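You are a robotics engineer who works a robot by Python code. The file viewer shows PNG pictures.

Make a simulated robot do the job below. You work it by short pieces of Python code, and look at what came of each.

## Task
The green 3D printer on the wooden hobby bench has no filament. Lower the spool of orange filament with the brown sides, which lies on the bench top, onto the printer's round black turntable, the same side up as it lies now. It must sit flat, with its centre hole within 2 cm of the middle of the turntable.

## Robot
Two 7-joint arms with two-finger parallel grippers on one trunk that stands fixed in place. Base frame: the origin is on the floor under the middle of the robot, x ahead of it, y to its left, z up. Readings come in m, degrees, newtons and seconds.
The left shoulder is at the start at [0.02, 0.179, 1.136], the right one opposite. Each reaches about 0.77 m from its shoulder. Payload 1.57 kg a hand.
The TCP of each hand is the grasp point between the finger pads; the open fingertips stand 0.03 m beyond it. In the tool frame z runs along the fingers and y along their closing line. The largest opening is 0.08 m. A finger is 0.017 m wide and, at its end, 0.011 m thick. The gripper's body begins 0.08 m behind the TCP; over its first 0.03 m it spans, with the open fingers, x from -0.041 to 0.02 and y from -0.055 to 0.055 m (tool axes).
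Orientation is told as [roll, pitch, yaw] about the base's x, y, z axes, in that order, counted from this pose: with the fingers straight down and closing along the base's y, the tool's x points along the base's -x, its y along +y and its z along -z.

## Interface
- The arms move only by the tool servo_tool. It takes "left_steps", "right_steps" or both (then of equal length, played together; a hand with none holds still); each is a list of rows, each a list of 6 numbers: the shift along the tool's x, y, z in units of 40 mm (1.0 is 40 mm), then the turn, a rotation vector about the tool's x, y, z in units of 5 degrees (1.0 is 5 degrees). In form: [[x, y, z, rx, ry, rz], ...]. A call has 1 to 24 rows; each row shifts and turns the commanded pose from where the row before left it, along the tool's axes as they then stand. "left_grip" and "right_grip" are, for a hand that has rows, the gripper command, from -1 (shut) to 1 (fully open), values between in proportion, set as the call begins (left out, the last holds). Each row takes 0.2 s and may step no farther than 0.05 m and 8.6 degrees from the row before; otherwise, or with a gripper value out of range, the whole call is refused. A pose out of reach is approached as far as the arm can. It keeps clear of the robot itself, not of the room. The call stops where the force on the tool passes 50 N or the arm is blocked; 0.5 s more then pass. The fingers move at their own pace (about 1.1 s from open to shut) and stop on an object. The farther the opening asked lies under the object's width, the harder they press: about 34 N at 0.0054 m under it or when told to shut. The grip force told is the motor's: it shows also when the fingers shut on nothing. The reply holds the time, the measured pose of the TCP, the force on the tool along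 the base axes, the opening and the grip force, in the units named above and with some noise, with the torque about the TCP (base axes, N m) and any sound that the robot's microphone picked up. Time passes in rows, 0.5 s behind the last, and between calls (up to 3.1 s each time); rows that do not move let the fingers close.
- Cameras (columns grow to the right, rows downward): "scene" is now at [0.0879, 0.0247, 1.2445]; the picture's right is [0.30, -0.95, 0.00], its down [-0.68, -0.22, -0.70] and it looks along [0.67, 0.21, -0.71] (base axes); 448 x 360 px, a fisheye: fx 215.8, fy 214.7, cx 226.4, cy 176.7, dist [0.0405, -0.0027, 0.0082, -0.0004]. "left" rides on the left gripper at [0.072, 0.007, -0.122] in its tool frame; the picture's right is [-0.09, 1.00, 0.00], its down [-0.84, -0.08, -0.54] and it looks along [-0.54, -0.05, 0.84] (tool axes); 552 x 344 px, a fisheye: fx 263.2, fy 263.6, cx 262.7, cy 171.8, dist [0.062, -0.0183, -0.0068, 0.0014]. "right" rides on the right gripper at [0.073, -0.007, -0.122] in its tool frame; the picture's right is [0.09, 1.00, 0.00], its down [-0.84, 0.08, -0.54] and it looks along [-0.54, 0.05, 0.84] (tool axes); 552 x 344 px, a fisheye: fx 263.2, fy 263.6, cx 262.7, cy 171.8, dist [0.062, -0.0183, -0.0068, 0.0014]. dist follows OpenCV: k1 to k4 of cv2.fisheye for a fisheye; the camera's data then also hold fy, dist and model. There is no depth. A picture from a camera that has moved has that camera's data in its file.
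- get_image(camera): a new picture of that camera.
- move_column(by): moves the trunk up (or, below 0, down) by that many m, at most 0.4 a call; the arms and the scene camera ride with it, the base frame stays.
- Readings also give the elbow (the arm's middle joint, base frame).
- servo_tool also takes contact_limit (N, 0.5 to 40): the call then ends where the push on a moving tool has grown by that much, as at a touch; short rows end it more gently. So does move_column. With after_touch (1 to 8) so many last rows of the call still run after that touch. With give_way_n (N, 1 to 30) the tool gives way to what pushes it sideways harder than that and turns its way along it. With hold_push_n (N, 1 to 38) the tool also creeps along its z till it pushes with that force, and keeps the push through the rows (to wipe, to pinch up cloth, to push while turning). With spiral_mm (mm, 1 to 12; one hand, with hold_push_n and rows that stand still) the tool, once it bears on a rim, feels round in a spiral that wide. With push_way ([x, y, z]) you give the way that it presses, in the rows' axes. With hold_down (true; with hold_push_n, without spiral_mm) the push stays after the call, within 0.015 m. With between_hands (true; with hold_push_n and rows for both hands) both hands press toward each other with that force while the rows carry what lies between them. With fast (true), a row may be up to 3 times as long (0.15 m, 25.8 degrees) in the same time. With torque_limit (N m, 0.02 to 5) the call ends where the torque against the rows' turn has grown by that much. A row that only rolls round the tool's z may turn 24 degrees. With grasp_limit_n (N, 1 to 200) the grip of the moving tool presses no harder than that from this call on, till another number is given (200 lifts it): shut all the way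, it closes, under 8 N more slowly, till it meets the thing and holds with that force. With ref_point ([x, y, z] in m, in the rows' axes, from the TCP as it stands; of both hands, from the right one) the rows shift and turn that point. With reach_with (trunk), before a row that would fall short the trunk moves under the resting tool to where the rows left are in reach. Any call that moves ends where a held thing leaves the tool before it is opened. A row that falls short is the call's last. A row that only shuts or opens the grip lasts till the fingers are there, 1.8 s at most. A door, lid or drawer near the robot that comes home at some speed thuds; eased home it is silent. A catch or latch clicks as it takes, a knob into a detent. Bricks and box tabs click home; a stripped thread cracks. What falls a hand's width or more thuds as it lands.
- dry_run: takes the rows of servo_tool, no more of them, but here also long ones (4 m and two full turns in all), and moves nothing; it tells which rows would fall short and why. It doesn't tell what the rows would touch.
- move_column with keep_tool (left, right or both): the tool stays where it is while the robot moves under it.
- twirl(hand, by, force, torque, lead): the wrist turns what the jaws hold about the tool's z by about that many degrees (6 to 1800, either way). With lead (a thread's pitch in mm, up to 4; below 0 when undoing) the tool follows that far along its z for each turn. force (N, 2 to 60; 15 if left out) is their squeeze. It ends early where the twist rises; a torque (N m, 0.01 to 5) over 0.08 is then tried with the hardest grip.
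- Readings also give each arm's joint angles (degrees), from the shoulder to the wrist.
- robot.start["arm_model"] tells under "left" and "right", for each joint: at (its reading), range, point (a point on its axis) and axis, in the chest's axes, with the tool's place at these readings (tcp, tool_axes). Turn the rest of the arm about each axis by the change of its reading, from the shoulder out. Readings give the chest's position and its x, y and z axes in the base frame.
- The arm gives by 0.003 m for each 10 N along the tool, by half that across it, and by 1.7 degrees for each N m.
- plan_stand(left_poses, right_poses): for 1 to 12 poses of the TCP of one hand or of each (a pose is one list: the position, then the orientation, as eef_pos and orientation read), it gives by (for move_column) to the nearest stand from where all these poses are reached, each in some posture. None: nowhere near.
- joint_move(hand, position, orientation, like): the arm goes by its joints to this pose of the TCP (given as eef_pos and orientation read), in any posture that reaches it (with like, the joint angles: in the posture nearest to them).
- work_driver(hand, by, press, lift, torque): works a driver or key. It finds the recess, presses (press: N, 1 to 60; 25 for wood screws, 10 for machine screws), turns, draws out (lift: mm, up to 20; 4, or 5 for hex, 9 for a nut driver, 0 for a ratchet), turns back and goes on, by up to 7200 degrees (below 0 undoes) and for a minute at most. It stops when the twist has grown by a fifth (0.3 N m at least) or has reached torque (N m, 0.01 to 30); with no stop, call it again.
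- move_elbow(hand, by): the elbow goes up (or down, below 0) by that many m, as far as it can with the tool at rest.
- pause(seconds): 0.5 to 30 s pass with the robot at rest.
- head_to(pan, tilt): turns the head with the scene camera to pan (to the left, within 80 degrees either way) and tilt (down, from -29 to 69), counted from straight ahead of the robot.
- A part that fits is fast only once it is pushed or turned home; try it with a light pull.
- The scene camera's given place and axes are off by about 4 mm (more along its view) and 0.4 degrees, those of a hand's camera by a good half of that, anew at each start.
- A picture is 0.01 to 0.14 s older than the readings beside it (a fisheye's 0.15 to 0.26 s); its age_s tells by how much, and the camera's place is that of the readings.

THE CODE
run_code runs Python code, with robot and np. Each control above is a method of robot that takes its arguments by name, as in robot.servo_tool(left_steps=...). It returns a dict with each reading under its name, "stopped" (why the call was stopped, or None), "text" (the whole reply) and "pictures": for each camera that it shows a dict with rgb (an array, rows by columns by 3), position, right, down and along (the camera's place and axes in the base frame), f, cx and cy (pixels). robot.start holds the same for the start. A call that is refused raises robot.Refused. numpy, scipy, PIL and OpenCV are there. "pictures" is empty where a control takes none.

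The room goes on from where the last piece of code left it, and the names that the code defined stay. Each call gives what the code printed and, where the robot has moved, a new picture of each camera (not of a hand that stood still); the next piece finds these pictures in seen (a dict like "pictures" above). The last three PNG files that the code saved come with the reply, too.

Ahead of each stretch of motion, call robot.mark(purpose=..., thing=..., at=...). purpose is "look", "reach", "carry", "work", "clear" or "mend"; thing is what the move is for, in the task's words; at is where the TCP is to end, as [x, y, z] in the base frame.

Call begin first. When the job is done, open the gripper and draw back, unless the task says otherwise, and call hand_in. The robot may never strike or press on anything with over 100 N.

Request:
begin()

```text
The code runs in /workdir/runs/start0.
clock: 0.0
left_eef_pos: [0.3735, 0.2935, 1.0949]
left_orientation: [0.0, 0.0, 0.0]
left_ft_force: [0.4, -0.7, -0.6]
left_torque: [-0.02, -0.02, 0.01]
left_finger_gap: 0.0798
left_gripper_force: 0.1
left_joint angles: [105.5, 62.8, -76.9, 98.8, 102.1, -115.2, 39.5]
left_elbow: [0.1725, 0.4251, 1.1849]
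right_eef_pos: [0.4524, -0.0645, 1.116]
right_orientation: [0.0, 0.0, -0.1]
right_ft_force: [0.4, -0.4, 0.7]
right_torque: [0.0, -0.01, -0.04]
right_finger_gap: 0.0802
right_gripper_force: 0.1
right_joint angles: [103.2, 19.5, -71.7, 72.3, -84.3, 115.2, -124.0]
right_elbow: [0.297, -0.2508, 1.2083]
trunk travel left (down, up): [-0.189, 0.381]
chest position: [0.0004, -0.0008, 1.1362]
chest axes: [[1.0, 0.0, 0.0], [0.0, 1.0, 0.0], [0.0, 0.0, 1.0]]
head pan, tilt: [17.6, 45.6]
at 0 s; pictures: scene, right, left
```

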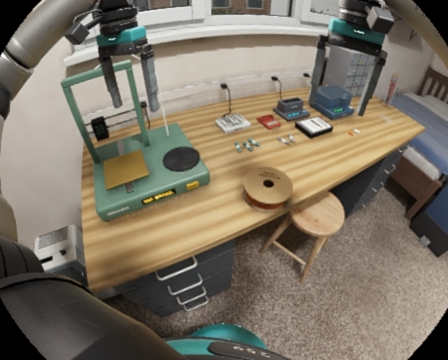

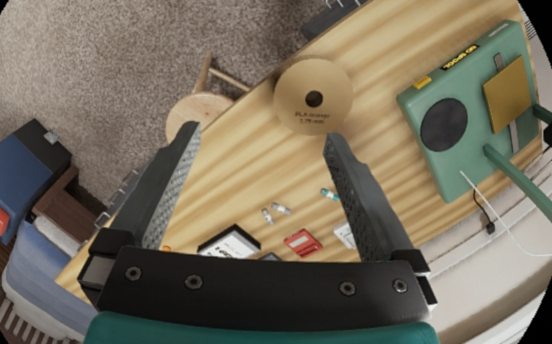

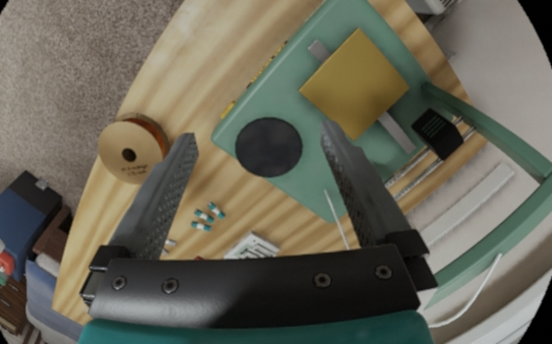

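```python
import cv2, json
from PIL import Image
P=robot.start["pictures"]
for k,v in P.items():
    print(k,{a:b for a,b in v.items() if a!='rgb'})
    Image.fromarray(v['rgb']).resize((v['rgb'].shape[1]*3,v['rgb'].shape[0]*3),Image.BICUBIC).save(f'{k}0.png')
print({a:b for a,b in robot.start.items() if a not in('pictures','text')})
```

```text
scene {'position': array([0.0879, 0.0247, 1.2445]), 'right': array([ 0.3023, -0.9532,  0.    ]), 'down': array([-0.681 , -0.216 , -0.6997]), 'along': array([ 0.667 ,  0.2115, -0.7144]), 'f': 215.8, 'cx': 226.4, 'cy': 176.7, 'fy': 214.7, 'dist': array([ 0.0405, -0.0027,  0.0082, -0.0004]), 'model': 'fisheye', 'age_s': 0.186}
right {'position': array([ 0.3792, -0.0727,  1.2387]), 'right': array([-0.0911,  0.9959, -0.    ]), 'down': array([0.8365, 0.0766, 0.5427]), 'along': array([ 0.5404,  0.0494, -0.8399]), 'f': 263.2, 'cx': 262.7, 'cy': 171.8, 'fy': 263.6, 'dist': array([ 0.062 , -0.0183, -0.0068,  0.0014]), 'model': 'fisheye', 'age_s': 0.24}
left {'position': array([0.3013, 0.3013, 1.2147]), 'right': array([0.0934, 0.9957, 0.    ]), 'down': array([ 0.8373, -0.0786,  0.5411]), 'along': array([ 0.5387, -0.0506, -0.8409]), 'f': 263.2, 'cx': 262.7, 'cy': 171.8, 'fy': 263.6, 'dist': array([ 0.062 , -0.0183, -0.0068,  0.0014]), 'model': 'fisheye', 'age_s': 0.194}
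{'stopped': None, 'clock': 0.0, 'left_eef_pos': [0.3735, 0.2935, 1.0949], 'left_orientation': [0.0, 0.0, 0.0], 'left_ft_force': [0.4, -0.7, -0.6], 'left_torque': [-0.02, -0.02, 0.01], 'left_finger_gap': 0.0798, 'left_gripper_force': 0.1, 'left_joint angles': [105.5, 62.8, -76.9, 98.8, 102.1, -115.2, 39.5], 'left_elbow': [0.1725, 0.4251, 1.1849], 'right_eef_pos': [0.4524, -0.0645, 1.116], 'right_orientation': [0.0, 0.0, -0.1], 'right_ft_force': [0.4, -0.4, 0.7], 'right_torque': [0.0, -0.01, -0.04], 'right_finger_gap': 0.0802, 'right_gripper_force': 0.1, 'right_joint angles': [103.2, 19.5, -71.7, 72.3, -84.3, 115.2, -124.0], 'right_elbow': [0.297, -0.2508, 1.2083], 'trunk travel left (down, up)': [-0.189, 0.381], 'chest position': [0.0004, -0.0008, 1.1362], 'chest axes': [[1.0, 0.0, 0.0], [0.0, 1.0, 0.0], [0.0, 0.0, 1.0]], 'head pan, tilt': [17.6, 45.6], 'arm_model': {'left': {'at': [105.47, 62.8, -76.92, 98.8, 102.07, -115.17, 39.53], 'range': [[-66.0, 170.0], [-23.0, 147.0], [-147.0, 147.0], [2.0, 144.0], [-164.0, 164.0], [-115.0, 115.0], [-172.0, 172.0]], 'point': [[0.02, 0.1132, 0.0], [0.02, 0.1792, 0.0], [0.0585, 0.2569, 0.0106], [0.1702, 0.4256, 0.0482], [0.246, 0.399, 0.0901], [0.3736, 0.2937, 0.1679], [0.3736, 0.2937, 0.1129]], 'axis': [[0.0, -1.0, 0.0], [-0.2667, 0.0, 0.9638], [-0.4406, -0.8894, -0.1219], [0.4537, -0.1034, -0.8851], [-0.6981, 0.576, -0.4252], [-0.6365, -0.7713, 0.0001], [0.0001, 0.0, 1.0]], 'slides': [False, False, False, False, False, False, False], 'tcp': [0.3735, 0.2937, -0.0421], 'tool_axes': [[-1.0, -0.0001, 0.0001], [-0.0001, 1.0, 0.0], [-0.0001, 0.0, -1.0]]}, 'right': {'at': [103.18, 19.54, -71.72, 72.28, -84.31, 115.16, -123.97], 'range': [[-66.0, 170.0], [-23.0, 147.0], [-147.0, 147.0], [2.0, 144.0], [-164.0, 164.0], [-115.0, 115.0], [-172.0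, 172.0]], 'point': [[0.02, -0.1132, 0.0], [0.02, -0.1792, 0.0], [0.1002, -0.2084, 0.0188], [0.2939, -0.2513, 0.0733], [0.3601, -0.2035, 0.1124], [0.4526, -0.0663, 0.1901], [0.4526, -0.0663, 0.1351]], 'axis': [[0.0, -1.0, 0.0], [0.2281, 0.0, -0.9736], [0.9176, -0.3345, 0.2149], [-0.3187, -0.2955, 0.9006], [0.5058, 0.7506, 0.4253], [-0.8293, 0.5588, 0.0], [0.0001, 0.0001, -1.0]], 'slides': [False, False, False, False, False, False, False], 'tcp': [0.4526, -0.0663, -0.0199], 'tool_axes': [[-1.0, 0.0002, -0.0001], [0.0002, 1.0, 0.0001], [0.0001, 0.0001, -1.0]]}}}
at 0 s; pictures: scene0.png, right0.png, left0.png
```

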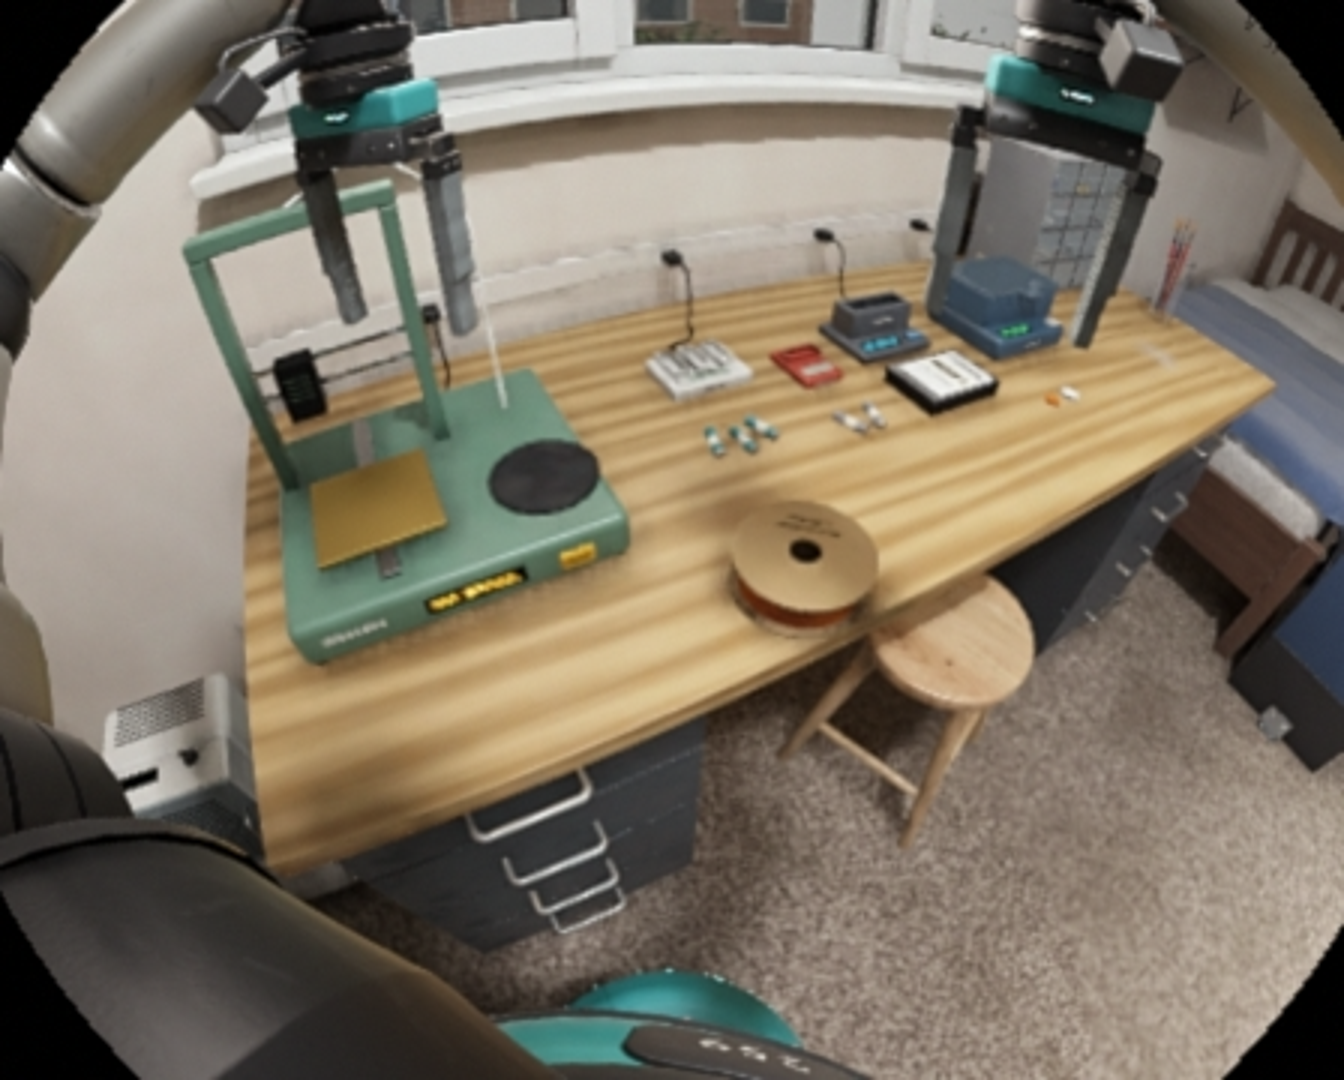

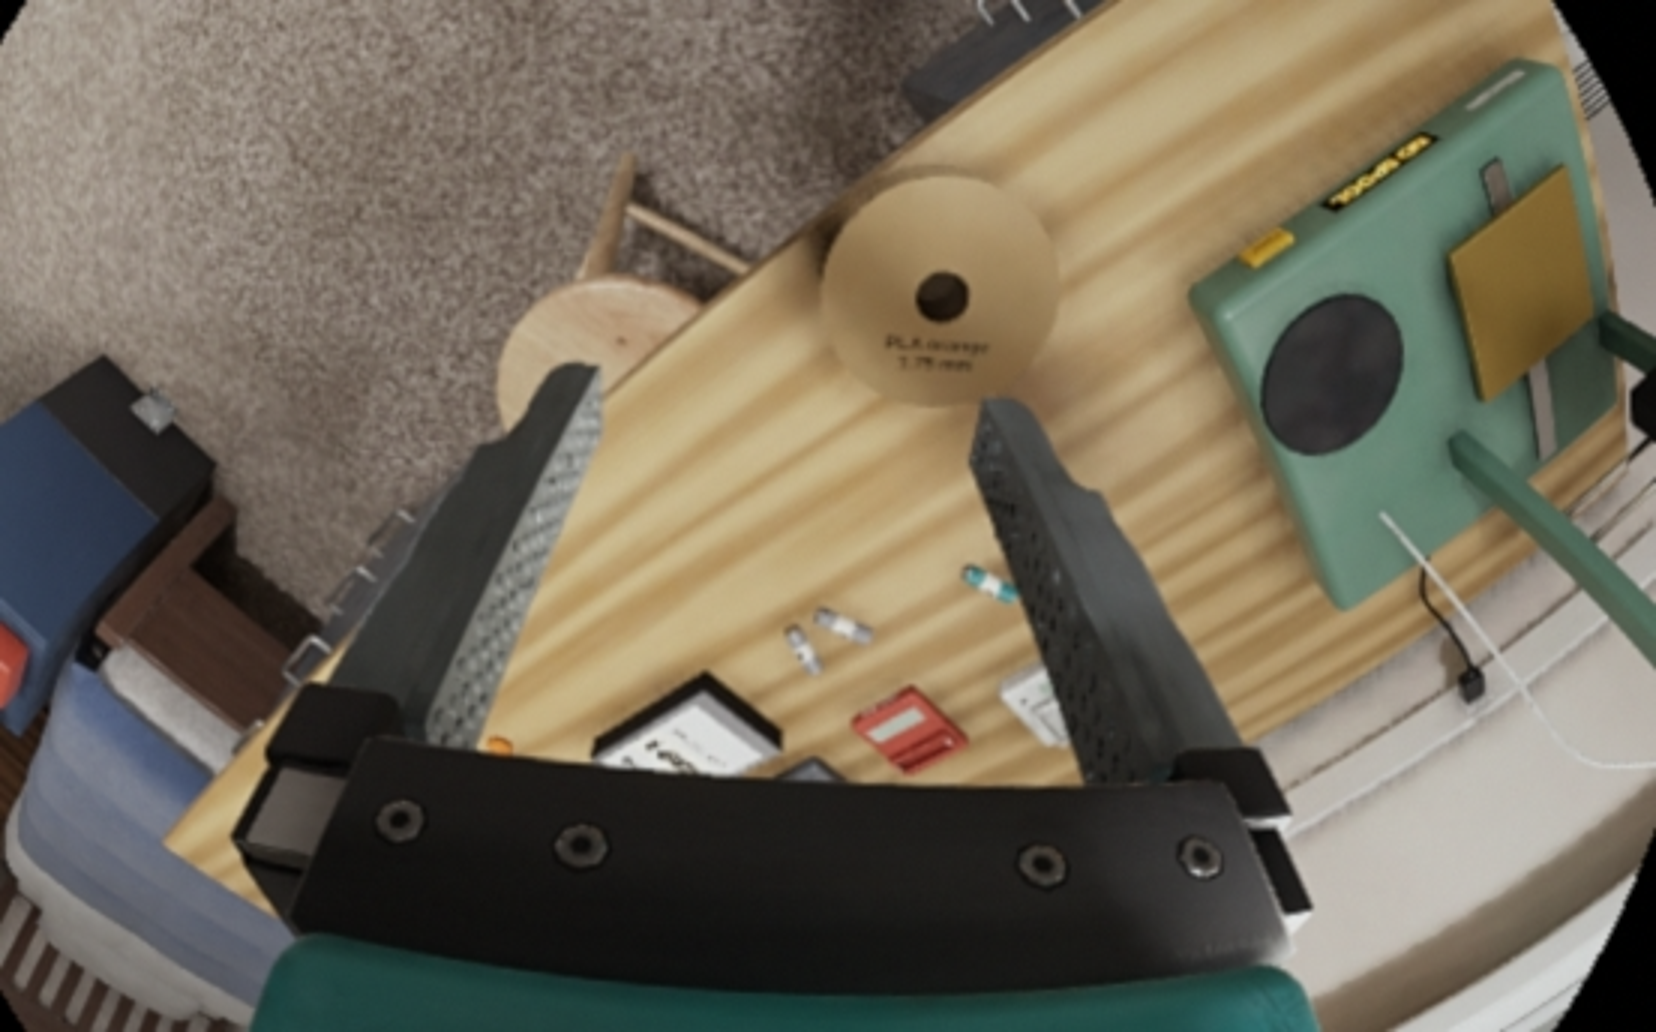

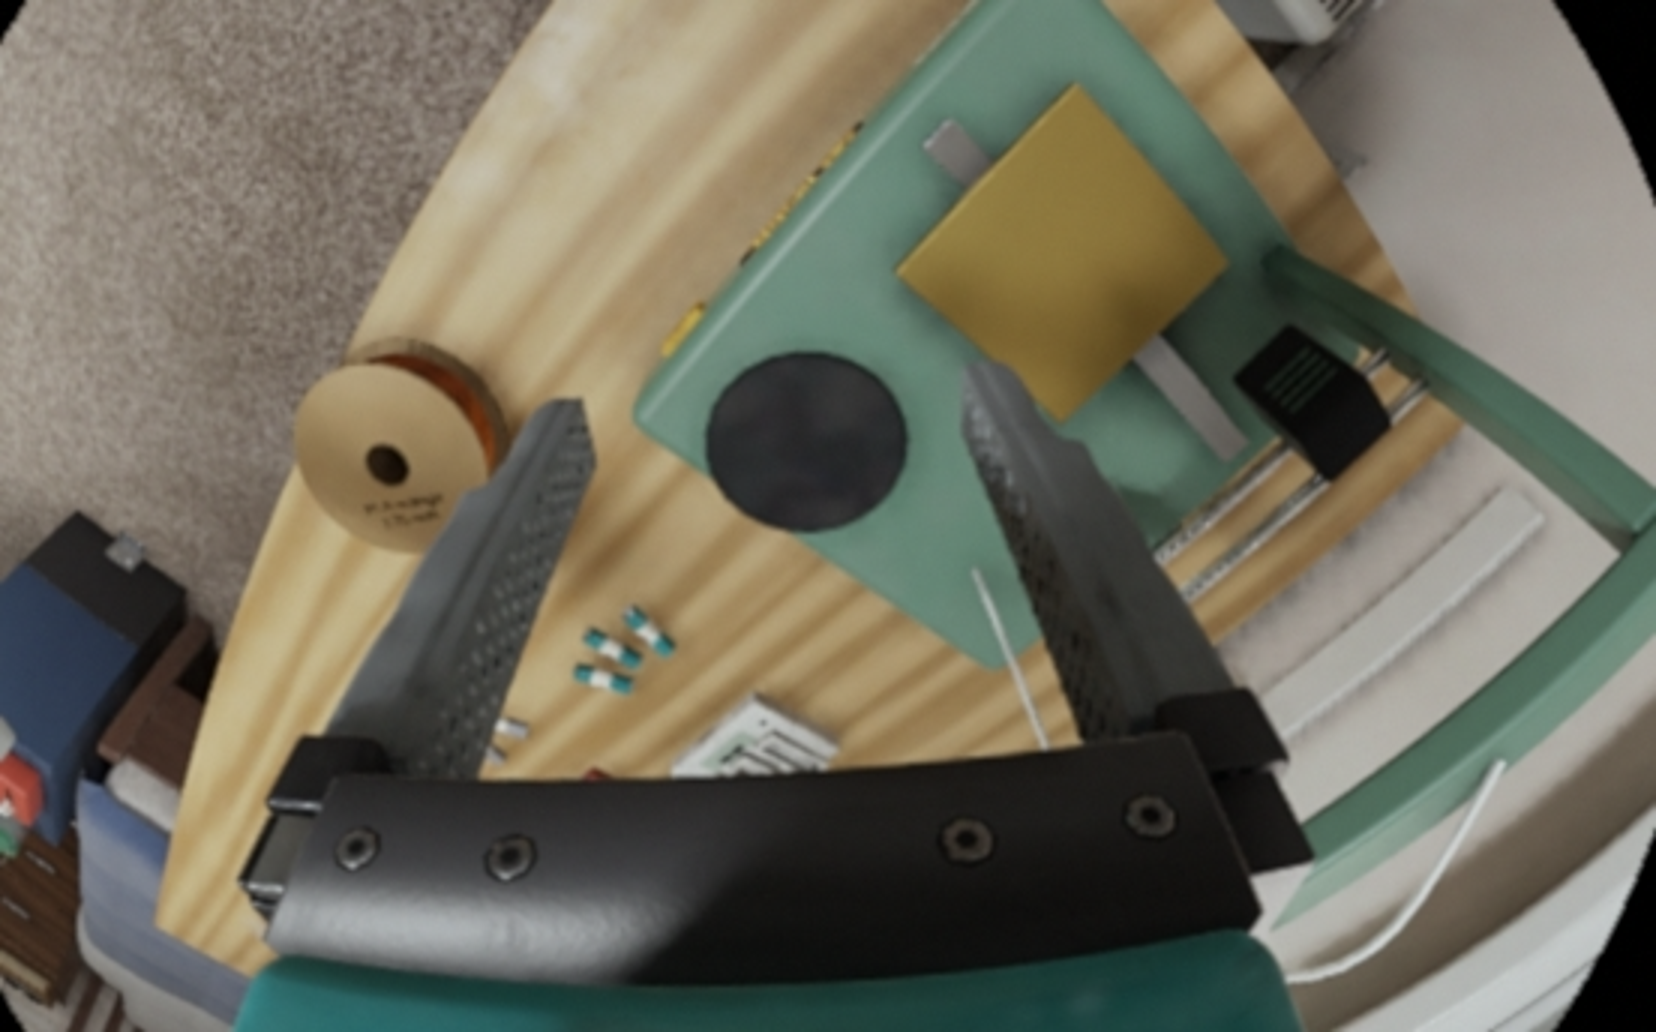

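```python
from scipy.optimize import least_squares
from scipy.spatial.transform import Rotation as Rot
def KD(c): return np.array([[c['f'],0,c['cx']],[0,c['fy'],c['cy']],[0,0,1.]]), np.array(c['dist'],float)
def Rc(c): return np.array([c['right'],c['down'],c['along']],float)
def ray(c,uv):
    K,D=KD(c)
    x=(uv[0]-c['cx'])/c['f']; y=(uv[1]-c['cy'])/c['fy']
    td=np.hypot(x,y); t=td
    for _ in range(20):
        t=t-(t*(1+D[0]*t**2+D[1]*t**4+D[2]*t**6+D[3]*t**8)-td)/(1+3*D[0]*t**2+5*D[1]*t**4+7*D[2]*t**6+9*D[3]*t**8)
    d=np.array([x/td*np.sin(t),y/td*np.sin(t),np.cos(t)]) if td>1e-9 else np.array([0,0,1.])
    return Rc(c).T@d
def proj(c,X):
    X=np.atleast_2d(X); K,D=KD(c)
    p=(X-c['position'])@Rc(c).T
    r=np.hypot(p[:,0],p[:,1])+1e-12; t=np.arctan2(r,p[:,2])
    td=t*(1+D[0]*t**2+D[1]*t**4+D[2]*t**6+D[3]*t**8)
    return np.c_[c['cx']+c['f']*td*p[:,0]/r, c['cy']+c['fy']*td*p[:,1]/r]
def tri(obs):
    A=np.zeros((3,3));b=np.zeros(3)
    for c,uv in obs:
        d=ray(c,uv);M=np.eye(3)-np.outer(d,d);A+=M;b+=M@c['position']
    X=np.linalg.solve(A,b)
    return X,[np.round(proj(c,X)[0]-uv,1) for c,uv in obs]
def onz(c,uv,z):
    d=ray(c,uv);return c['position']+d*(z-c['position'][2])/d[2]
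def u3(u,v): return np.array([(u+.5)/3-.5,(v+.5)/3-.5])
S,R_,L_=P['scene'],P['right'],P['left']
print('hole',tri([(S,u3(806,550)),(R_,u3(942,297)),(L_,u3(387,464))]))
print('tt',tri([(S,u3(545,476)),(R_,u3(1334,374)),(L_,u3(806,441))]))
print('tube',tri([(S,u3(505,408)),(R_,u3(1384,514)),(L_,u3(977,571))]))
print('bed',tri([(S,u3(446,522)),(R_,u3(1451,255)),(L_,u3(897,271))]))
print('fuse',tri([(S,u3(714,440)),(R_,u3(990,584)),(L_,u3(649,632))]))
def crop(c,box,s,name):
    im=Image.fromarray(c['rgb']).crop(box); im=im.resize((im.width*s,im.height*s),Image.BICUBIC); im.save(name)
crop(S,(230,155,310,225),12,'a.png');crop(R_,(260,45,370,145),9,'b.png');crop(L_,(85,100,195,200),9,'c.png')
```

```text
hole (array([0.50000244, 0.02971262, 0.81178939]), [array([1.7, 1.3]), array([3. , 0.1]), array([0.3, 1.4])])
tt (array([0.5031447 , 0.29246157, 0.82957548]), [array([1.3, 1.5]), array([2.4, 0.2]), array([0.5, 1.6])])
tube (array([0.59967444, 0.39161003, 0.83047777]), [array([1.3, 0.8]), array([1.7, 0.1]), array([0.9, 0.6])])
bed (array([0.40616063, 0.34453129, 0.84301521]), [array([1.6, 1.2]), array([2.3, 0.5]), array([0.8, 0.6])])
fuse (array([0.73738377, 0.15194902, 0.72894617]), [array([8.1, 2.3]), array([10.5, -6.2]), array([3.7, 6.9])])
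at 0 s; pictures: a.png, b.png, c.png
```

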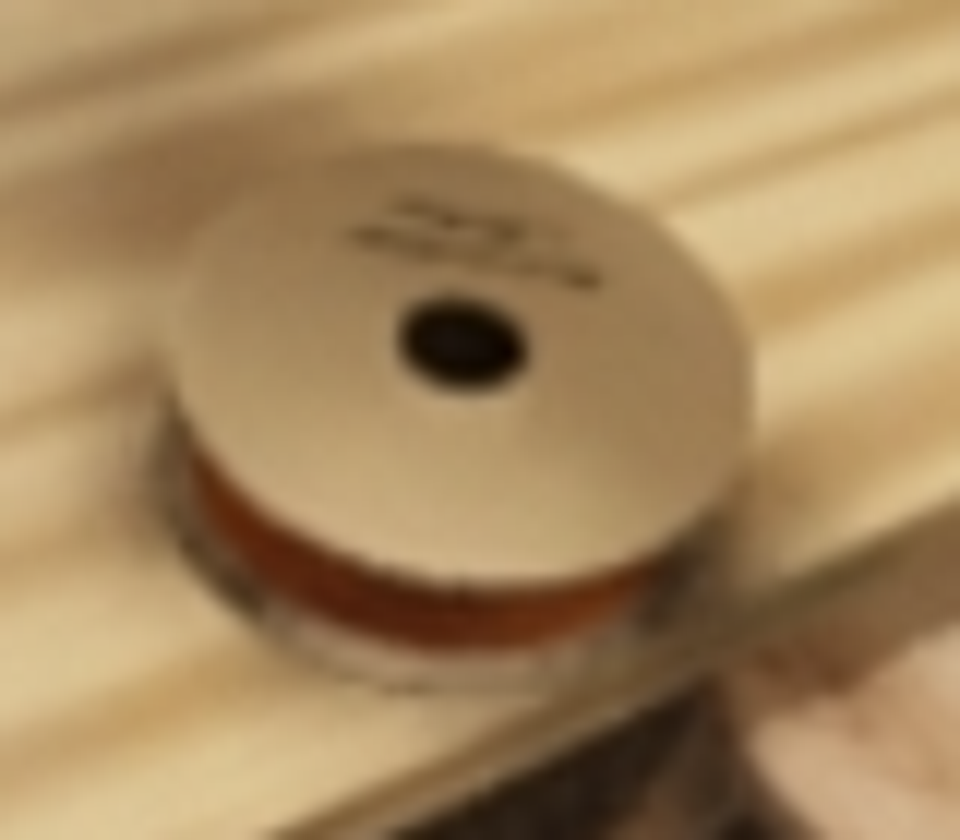

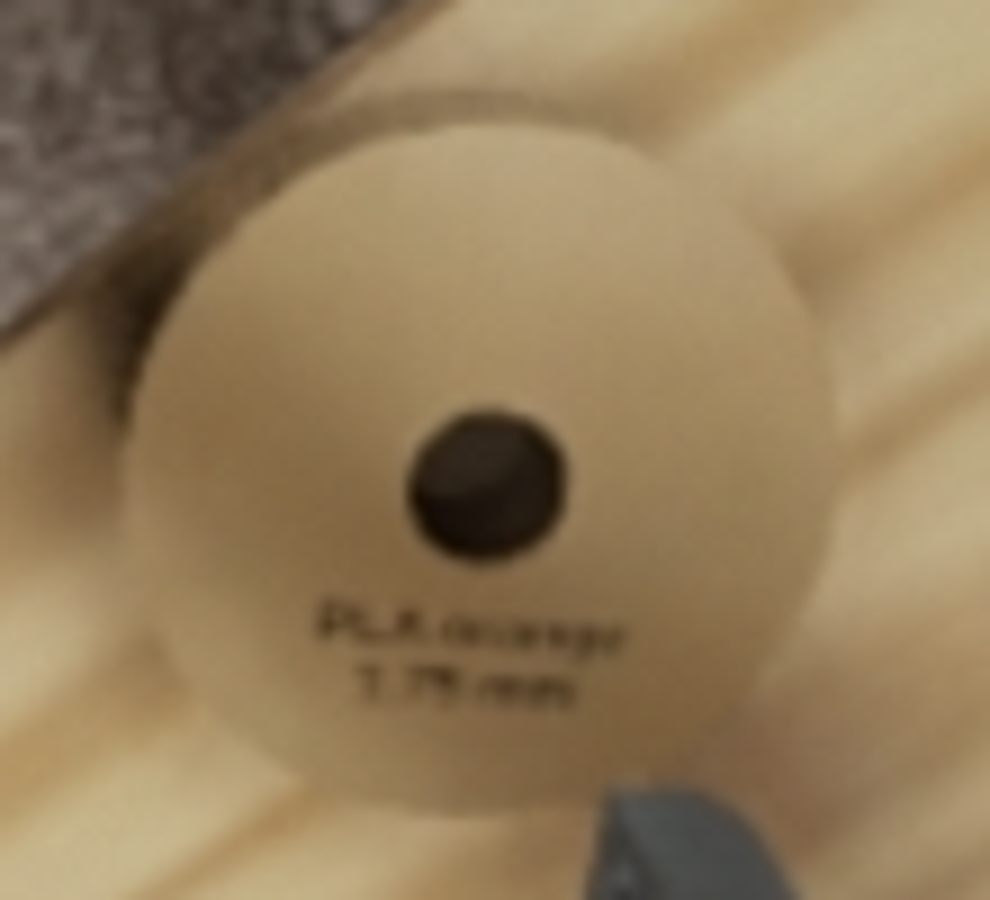

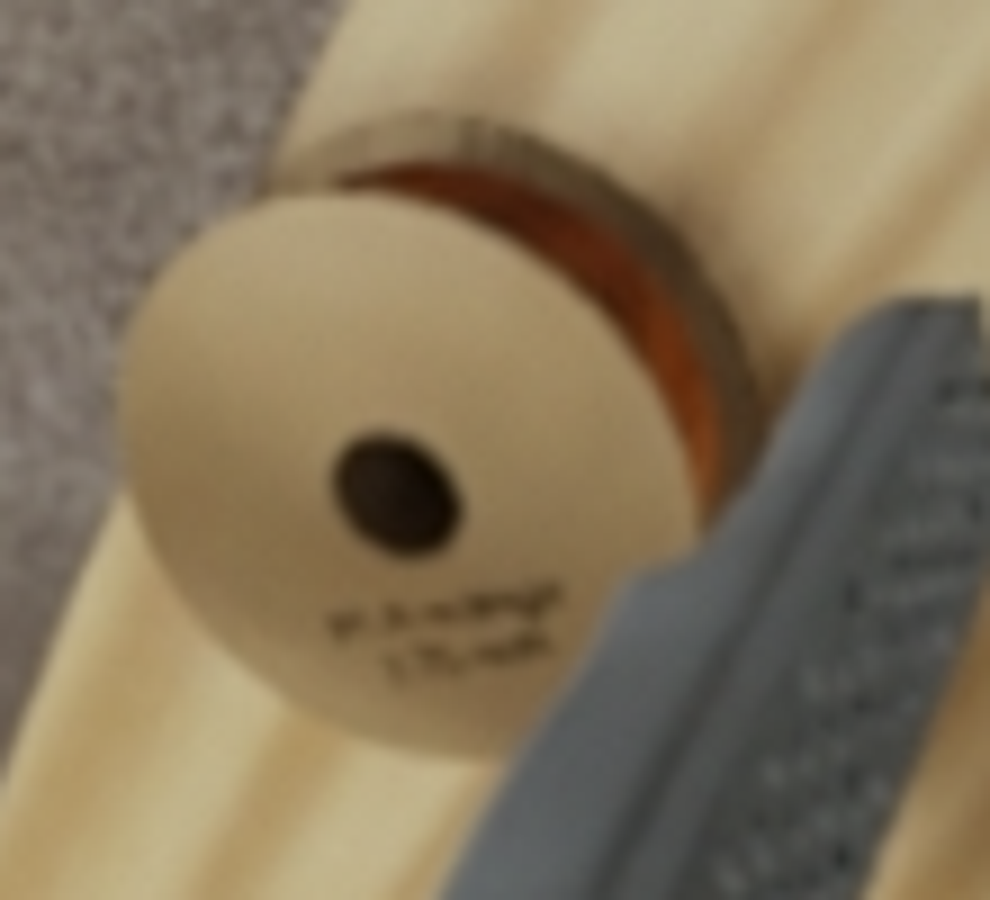

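```python
def uc(box,s,pts): return [np.array([box[0]+(u+.5)/s-.5,box[1]+(v+.5)/s-.5]) for u,v in pts]
bS,bR,bL=(230,155),(260,45),(85,100)
top={'S':uc(bS,12,[(430,143),(560,165),(680,235),(745,340),(750,440),(700,530),(600,578),(480,590),(350,560),(250,505),(185,420),(175,300)]),
'R':uc(bR,9,[(500,123),(620,140),(780,270),(835,420),(830,540),(450,815),(300,770),(125,500),(140,390),(200,280),(300,180),(400,135)]),
'L':uc(bL,9,[(320,192),(420,205),(520,255),(620,350),(680,450),(700,530),(470,757),(350,735),(220,640),(135,500),(120,400),(150,290),(230,215)])}
hole={'S':uc(bS,12,[(398,340),(460,297),(530,350),(467,392)]),'R':uc(bR,9,[(408,490),(490,408),(567,480),(483,565)]),'L':uc(bL,9,[(333,480),(385,430),(463,510),(410,557)])}
bot={'S':uc(bS,12,[(190,555),(260,625),(380,688),(500,697)]),'R':uc(bR,9,[(330,115),(440,90),(530,93),(610,115)]),'L':uc(bL,9,[(290,160),(350,122),(430,108),(520,125),(620,185),(700,265),(755,370)])}
fil={'S':uc(bS,12,[(200,510),(280,595),(380,640),(480,652),(570,635)]),'L':uc(bL,9,[(350,178),(430,160),(520,178),(610,230),(690,335),(720,430)])}
C={'S':S,'R':R_,'L':L_}
def fitc(d,z=None,x0=(.5,.03,.81,.06),xy=None,r=None):
    def res(p):
        o=[]
        for k,pts in d.items():
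            for uv in pts:
                X=onz(C[k],uv,p[2] if z is None else z); o.append(np.hypot(*(X[:2]-(p[:2] if xy is None else xy)))-(p[3] if r is None else r))
        return o
    s=least_squares(res,x0);return s.x.round(4),np.std(s.fun).round(4)
print('top',fitc(top));print('hole',fitc(hole,x0=(.5,.03,.81,.015)))
for k in C:
    t=fitc({k:top[k]},z=.812);print(k,'top',t,'hole',fitc({k:hole[k]},z=.812,x0=(.5,.03,.81,.015)))
    b=fitc({k:bot[k]},xy=t[0][:2],r=t[0][3],x0=(.5,.03,.76,.06));print('  bot',b)
    if k in fil: print('  fil',fitc({k:fil[k]},xy=t[0][:2],z=b[0][2]+.002))
print('fuse',tri([(S,u3(714,440)),(L_,u3(649,632))]))
print('fuse',tri([(S,u3(762,428)),(R_,u3(990,584)),(L_,u3(604,679))]))
print('fuse',tri([(S,u3(851,420)),(R_,u3(843,625))]))
print('fuse',tri([(S,u3(875,414)),(R_,u3(802,648))]))
print('corner',tri([(S,u3(1274,381)),(R_,u3(166,843)),(L_,u3(157,919))]))
print('gantry top R',tri([(S,u3(393,185)),(L_,u3(1277,925))]))
print('gantry foot R',tri([(S,u3(440,436)),(R_,u3(1459,446))]))
print('gantry foot L',tri([(S,u3(290,484)),(L_,u3(1277,264))]))
crop(S,(50,50,230,230),6,'a.png')
```

```text
top (array([0.5002, 0.0295, 0.8104, 0.0686]), np.float64(0.0029))
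hole (array([0.5003, 0.0296, 0.8116, 0.0156]), np.float64(0.0034))
S top (array([0.5007, 0.0347, 0.81  , 0.0693]), np.float64(0.0009)) hole (array([0.5026, 0.0353, 0.81  , 0.0152]), np.float64(0.0002))
  bot (array([0.5   , 0.0303, 0.7725, 0.06  ]), np.float64(0.0008))
  fil (array([0.5   , 0.03  , 0.81  , 0.0595]), np.float64(0.0013))
R top (array([0.5   , 0.0249, 0.8137, 0.068 ]), np.float64(0.0005)) hole (array([0.5004, 0.0246, 0.8063, 0.0153]), np.float64(0.0001))
  bot (array([0.5   , 0.0363, 0.7668, 0.06  ]), np.float64(0.0009))
L top (array([0.4972, 0.03  , 0.81  , 0.0675]), np.float64(0.0006)) hole (array([0.4973, 0.0301, 0.81  , 0.0152]), np.float64(0.0))
  bot (array([0.5   , 0.03  , 0.7673, 0.06  ]), np.float64(0.0008))
  fil (array([0.5   , 0.03  , 0.81  , 0.0575]), np.float64(0.0005))
fuse (array([0.6613689 , 0.16648239, 0.79168332]), [array([-0.1,  0.1]), array([-0.2,  0.3])])
fuse (array([0.72389622, 0.11617967, 0.77428705]), [array([1.5, 0.7]), array([ 2. , -0.2]), array([0.6, 0.8])])
fuse (array([0.77845065, 0.011644  , 0.77286432]), [array([1.3, 1. ]), array([2.4, 1.3])])
fuse (array([ 0.80666673, -0.01771883,  0.77108405]), [array([1.3, 0.9]), array([2.3, 1.2])])
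corner (array([ 1.28306195, -0.84825639,  0.7779113 ]), [array([0.7, 0.5]), array([ 1.4, -0.9]), array([-0.2,  1.4])])
gantry top R (array([0.55746272, 0.44754311, 1.10535356]), [array([-0.3,  0.6]), array([-0.4,  1.6])])
gantry foot R (array([0.54172221, 0.45011952, 0.82112769]), [array([0.6, 0.8]), array([1.2, 1. ])])
gantry foot L (array([0.40164322, 0.54630776, 0.85034349]), [array([ 1.2, -0.4]), array([ 1.7, -1.9])])
at 0 s; pictures: a.png
```

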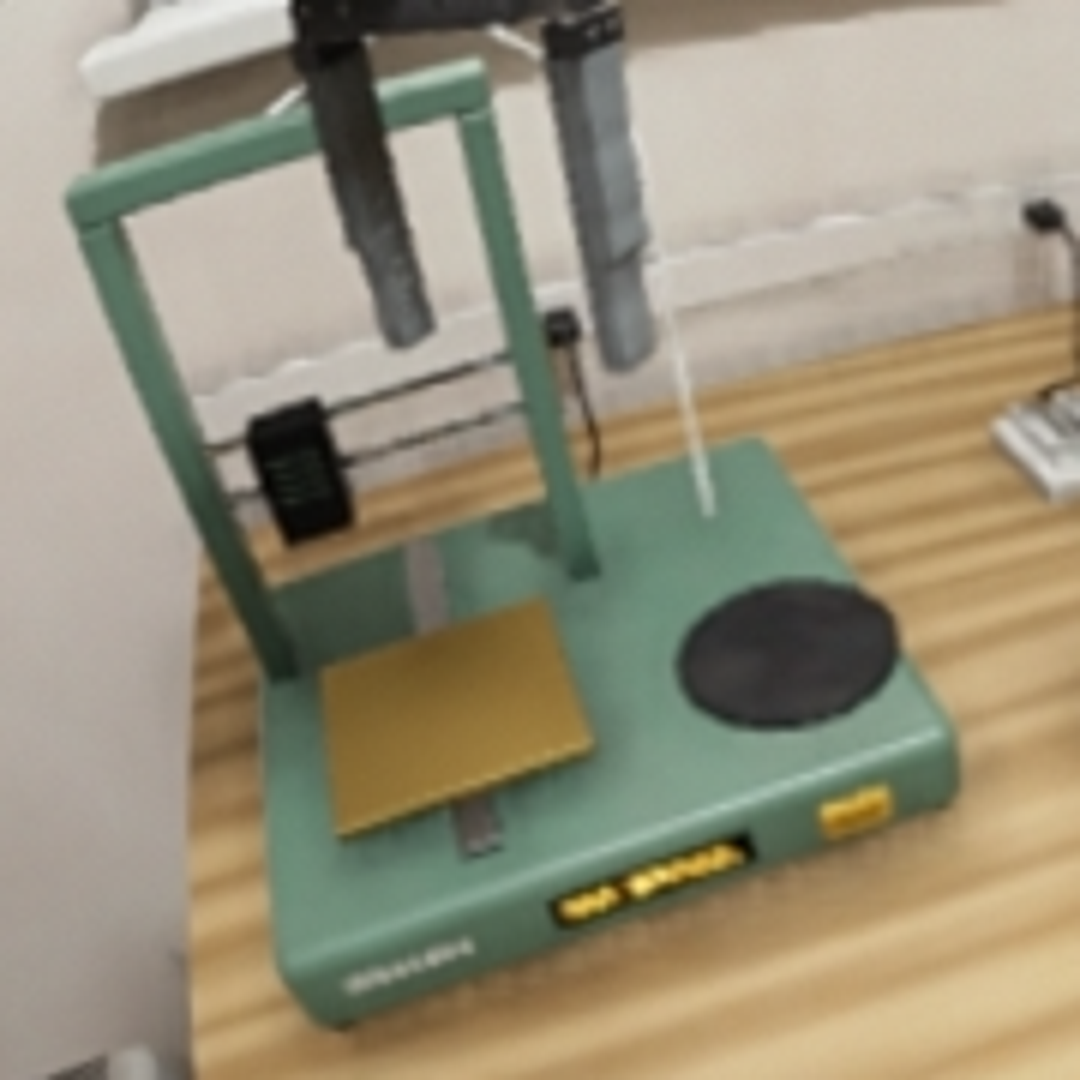

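```python
R0=np.diag([-1.,1,-1])
def Rtool(o): return Rot.from_euler('xyz',o,degrees=True).as_matrix()@R0
def rows_from(p0,o0,poses):
    rows=[];p=np.array(p0,float);Rm=Rtool(o0)
    for q,o in poses:
        Rn=Rtool(o);q=np.array(q,float)
        rows.append([float(x) for x in np.r_[Rm.T@(q-p)/.04, np.degrees(Rot.from_matrix(Rm.T@Rn).as_rotvec())/5]])
        p,Rm=q,Rn
    return rows
st=robot.start
# finger profile on side plane x_tool=+0.0085
def tool_pt(c,tcp,o,uv,xt=.0085):
    Rm=Rtool(o);p=Rm.T@(c['position']-np.array(tcp));d=Rm.T@ray(c,uv)
    return (p+d*(xt-p[0])/d[0]).round(4)
for uv in [(581,400),(552,400),(525,425),(490,485),(468,492),(400,630),(330,735),(584,440),(500,570),(410,770)]:
    print('L -y finger',uv,tool_pt(L_,st['left_eef_pos'],st['left_orientation'],u3(*uv)))
for uv in [(968,364),(1000,364),(1025,385),(1062,438),(1085,444),(1225,685)]:
    print('L +y finger',uv,tool_pt(L_,st['left_eef_pos'],st['left_orientation'],u3(*uv)))
# turntable outline
def blob(c,seed,thr):
    g=c['rgb'].astype(float).max(2); up=cv2.resize(g,None,fx=4,fy=4,interpolation=cv2.INTER_CUBIC)
    m=(up<thr).astype(np.uint8);n,lab=cv2.connectedComponents(m)
    k=lab[int(seed[1]*4),int(seed[0]*4)];cs,_=cv2.findContours((lab==k).astype(np.uint8),cv2.RETR_EXTERNAL,cv2.CHAIN_APPROX_NONE)
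    pts=(cs[0][:,0,:]+.5)/4-.5;return pts[::max(1,len(pts)//60)]
tt={'S':blob(S,u3(545,476),85),'R':blob(R_,u3(1334,374),80),'L':blob(L_,u3(806,441),75)}
print(fitc(tt,x0=(.5,.29,.83,.05)))
for k in tt: print(k,fitc({k:tt[k]},z=.832,x0=(.5,.29,.83,.05)))
poses=[([.499,.070,.88],[0,0,0]),([.499,.070,.81],[0,0,0]),([.499,.075,.86],[0,0,0]),([.499,.12,.91],[0,0,0]),([.503,.333,.91],[0,0,0]),([.503,.333,.87],[0,0,0])]
print(robot.dry_run(left_steps=rows_from(st['left_eef_pos'],st['left_orientation'],poses))['text'])
```

```text
L -y finger (581, 400) [ 0.0085 -0.0429  0.032 ]
L -y finger (552, 400) [ 0.0085 -0.05    0.0339]
L -y finger (525, 425) [ 0.0085 -0.0528  0.0223]
L -y finger (490, 485) [ 0.0085 -0.0522 -0.0021]
L -y finger (468, 492) [ 0.0085 -0.056  -0.0039]
L -y finger (400, 630) [ 0.0085 -0.0532 -0.0419]
L -y finger (330, 735) [ 0.0085 -0.0552 -0.062 ]
L -y finger (584, 440) [ 0.0085 -0.0375  0.0123]
L -y finger (500, 570) [ 0.0085 -0.0415 -0.0288]
L -y finger (410, 770) [ 0.0085 -0.0413 -0.0671]
L +y finger (968, 364) [0.0085 0.0394 0.033 ]
L +y finger (1000, 364) [0.0085 0.0461 0.0319]
L +y finger (1025, 385) [0.0085 0.0484 0.0206]
L +y finger (1062, 438) [ 0.0085  0.049  -0.0023]
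L +y finger (1085, 444) [ 0.0085  0.0523 -0.005 ]
L +y finger (1225, 685) [ 0.0085  0.0512 -0.0626]
(array([0.5047, 0.2924, 0.8325, 0.0558]), np.float64(0.0045))
S (array([0.5067, 0.3001, 0.8614, 0.0558]), np.float64(0.0007))
R (array([0.5049, 0.2858, 0.83  , 0.0561]), np.float64(0.0004))
L (array([ 0.5023,  0.2921, -0.1827,  0.0551]), np.float64(0.0003))
every row is in reach
at 0 s; pictures: scene
```

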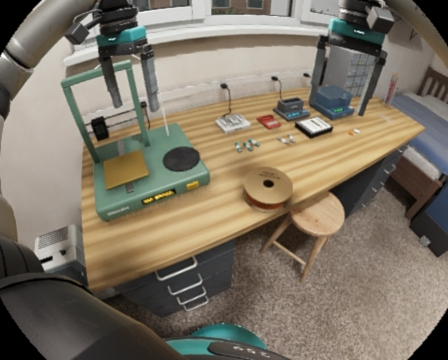

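```python
def ease(n):
    t=np.arange(1,n+1)/n; return t*t*(3-2*t)
def line(p0,p1,n,o0=(0,0,0),o1=(0,0,0)):
    p0,p1,o0,o1=map(lambda a:np.array(a,float),(p0,p1,o0,o1))
    return [(p0+(p1-p0)*s,o0+(o1-o0)*s) for s in ease(n)]
tgt=[.499,.071,.875]
rows=rows_from(st['left_eef_pos'],st['left_orientation'],line(st['left_eef_pos'],tgt,13))
d=robot.dry_run(left_steps=rows)['text'];print(d)
if 'every row' in d:
    robot.mark(purpose='reach',thing='spool of orange filament',at=tgt)
    r=robot.servo_tool(left_steps=rows,left_grip=0.69);print(r['text'])
```

```text
every row is in reach
clock: 3.0
left_eef_pos: [0.4982, 0.071, 0.8743]
left_orientation: [0.0, 0.1, 0.0]
left_ft_force: [-0.6, 0.0, -0.2]
left_torque: [0.03, -0.02, -0.02]
left_finger_gap: 0.0682
left_gripper_force: 0.0
left_joint angles: [85.6, 20.5, -93.0, 69.3, 87.8, -84.4, 49.0]
left_elbow: [0.3018, 0.2533, 1.1119]
right_eef_pos: [0.4524, -0.0645, 1.1161]
right_orientation: [0.0, 0.0, -0.1]
right_ft_force: [0.4, -0.2, 0.3]
right_torque: [-0.01, -0.01, 0.01]
right_finger_gap: 0.0802
right_gripper_force: 0.0
right_joint angles: [103.3, 19.5, -71.7, 72.1, -84.3, 115.2, -124.0]
right_elbow: [0.297, -0.2508, 1.2083]
left joints allow a turn about the tool's z of: [220.0, -120.0]
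trunk travel left (down, up): [-0.189, 0.381]
chest position: [-0.0011, -0.0005, 1.1341]
chest axes: [[1.0, 0.0, 0.0], [0.0, 1.0, 0.0], [0.0, 0.0, 1.0]]
head pan, tilt: [17.6, 45.6]
at 3 s; pictures: scene, left
```

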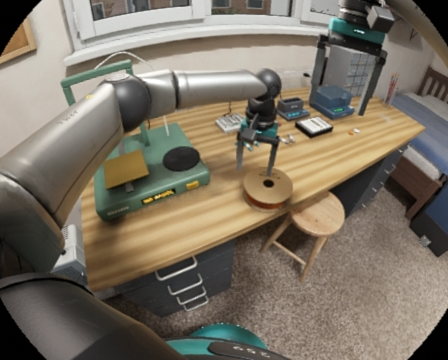

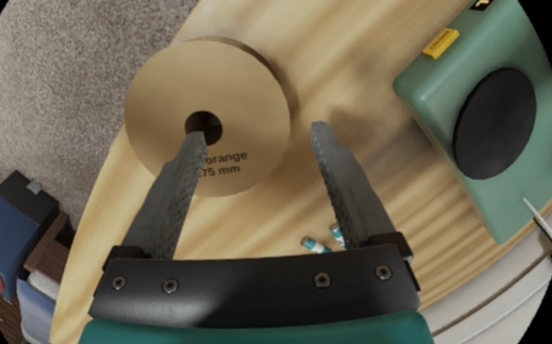

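```python
L1=seen['left'];S1=seen['scene'];C['L1']=L1;C['S1']=S1
print({a:b for a,b in L1.items() if a!='rgb'})
crop(L1,(110,25,350,215),5,'a.png');crop(L1,(175,100,235,160),15,'b.png');crop(S1,(220,110,310,220),9,'c.png')
hb=blob(L1,(210,125),70)
print(hb.round(1).tolist())
tt['L1']=blob(L1,(495,125),62)
print(fitc({k:tt[k] for k in('L','L1')},x0=(.5,.29,.83,.05)))
for z in(.828,.832,.836):
  for k in('L','L1'): print(k,z,fitc({k:tt[k]},z=z,x0=(.5,.29,.83,.05)))
```

```text
{'position': array([0.4263, 0.0792, 0.9961]), 'right': array([0.0932, 0.9956, 0.001 ]), 'down': array([ 0.8372, -0.0789,  0.5412]), 'along': array([ 0.5389, -0.0496, -0.8409]), 'f': 263.2, 'cx': 262.7, 'cy': 171.8, 'fy': 263.6, 'dist': array([ 0.062 , -0.0183, -0.0068,  0.0014]), 'model': 'fisheye', 'age_s': 0.204}
[[201.1, 110.6], [199.4, 110.9], [197.6, 111.1], [195.9, 111.6], [194.1, 112.4], [192.4, 113.1], [190.6, 114.6], [188.9, 116.1], [187.4, 117.9], [186.4, 119.6], [185.6, 121.4], [185.4, 123.1], [185.1, 124.9], [184.9, 126.6], [185.1, 128.4], [185.4, 130.1], [185.9, 131.9], [186.9, 133.6], [188.6, 133.4], [190.4, 132.6], [192.1, 132.4], [193.9, 132.1], [195.6, 132.4], [197.4, 131.9], [199.1, 131.9], [200.9, 131.6], [202.4, 132.6], [203.1, 134.4], [203.1, 136.1], [203.9, 137.9], [204.1, 139.6], [204.6, 141.4], [205.1, 143.1], [205.6, 144.9], [207.4, 144.9], [209.1, 144.9], [210.9, 144.1], [212.6, 143.9], [214.4, 142.9], [216.1, 141.4], [217.9, 139.9], [219.1, 138.4], [220.1, 136.6], [220.9, 134.9], [221.4, 133.1], [221.9, 131.4], [221.9, 129.6], [221.6, 127.9], [221.4, 126.1], [220.9, 124.4], [220.1, 122.6], [219.4, 120.9], [218.4, 119.1], [216.9, 117.6], [215.6, 116.1], [214.1, 114.9], [212.4, 113.6], [210.6, 112.6], [208.9, 111.9], [207.1, 111.1], [205.4, 111.1], [203.6, 110.9], [201.9, 110.6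]]
(array([0.5099, 0.291 , 0.8185, 0.0588]), np.float64(0.0032))
L 0.828 (array([0.5044, 0.292 , 0.8299, 0.0556]), np.float64(0.0003))
L1 0.828 (array([0.5061, 0.2794, 0.83  , 0.0573]), np.float64(0.0034))
L 0.832 (array([ 0.5023,  0.2921, -0.1827,  0.0551]), np.float64(0.0003))
L1 0.832 (array([0.5042, 0.2746, 0.832 , 0.0559]), np.float64(0.0033))
L 0.836 (array([0.5002, 0.2921, 0.828 , 0.0545]), np.float64(0.0003))
L1 0.836 (array([0.5023, 0.2699, 0.83  , 0.0546]), np.float64(0.0033))
at 3 s; pictures: a.png, b.png, c.png
```

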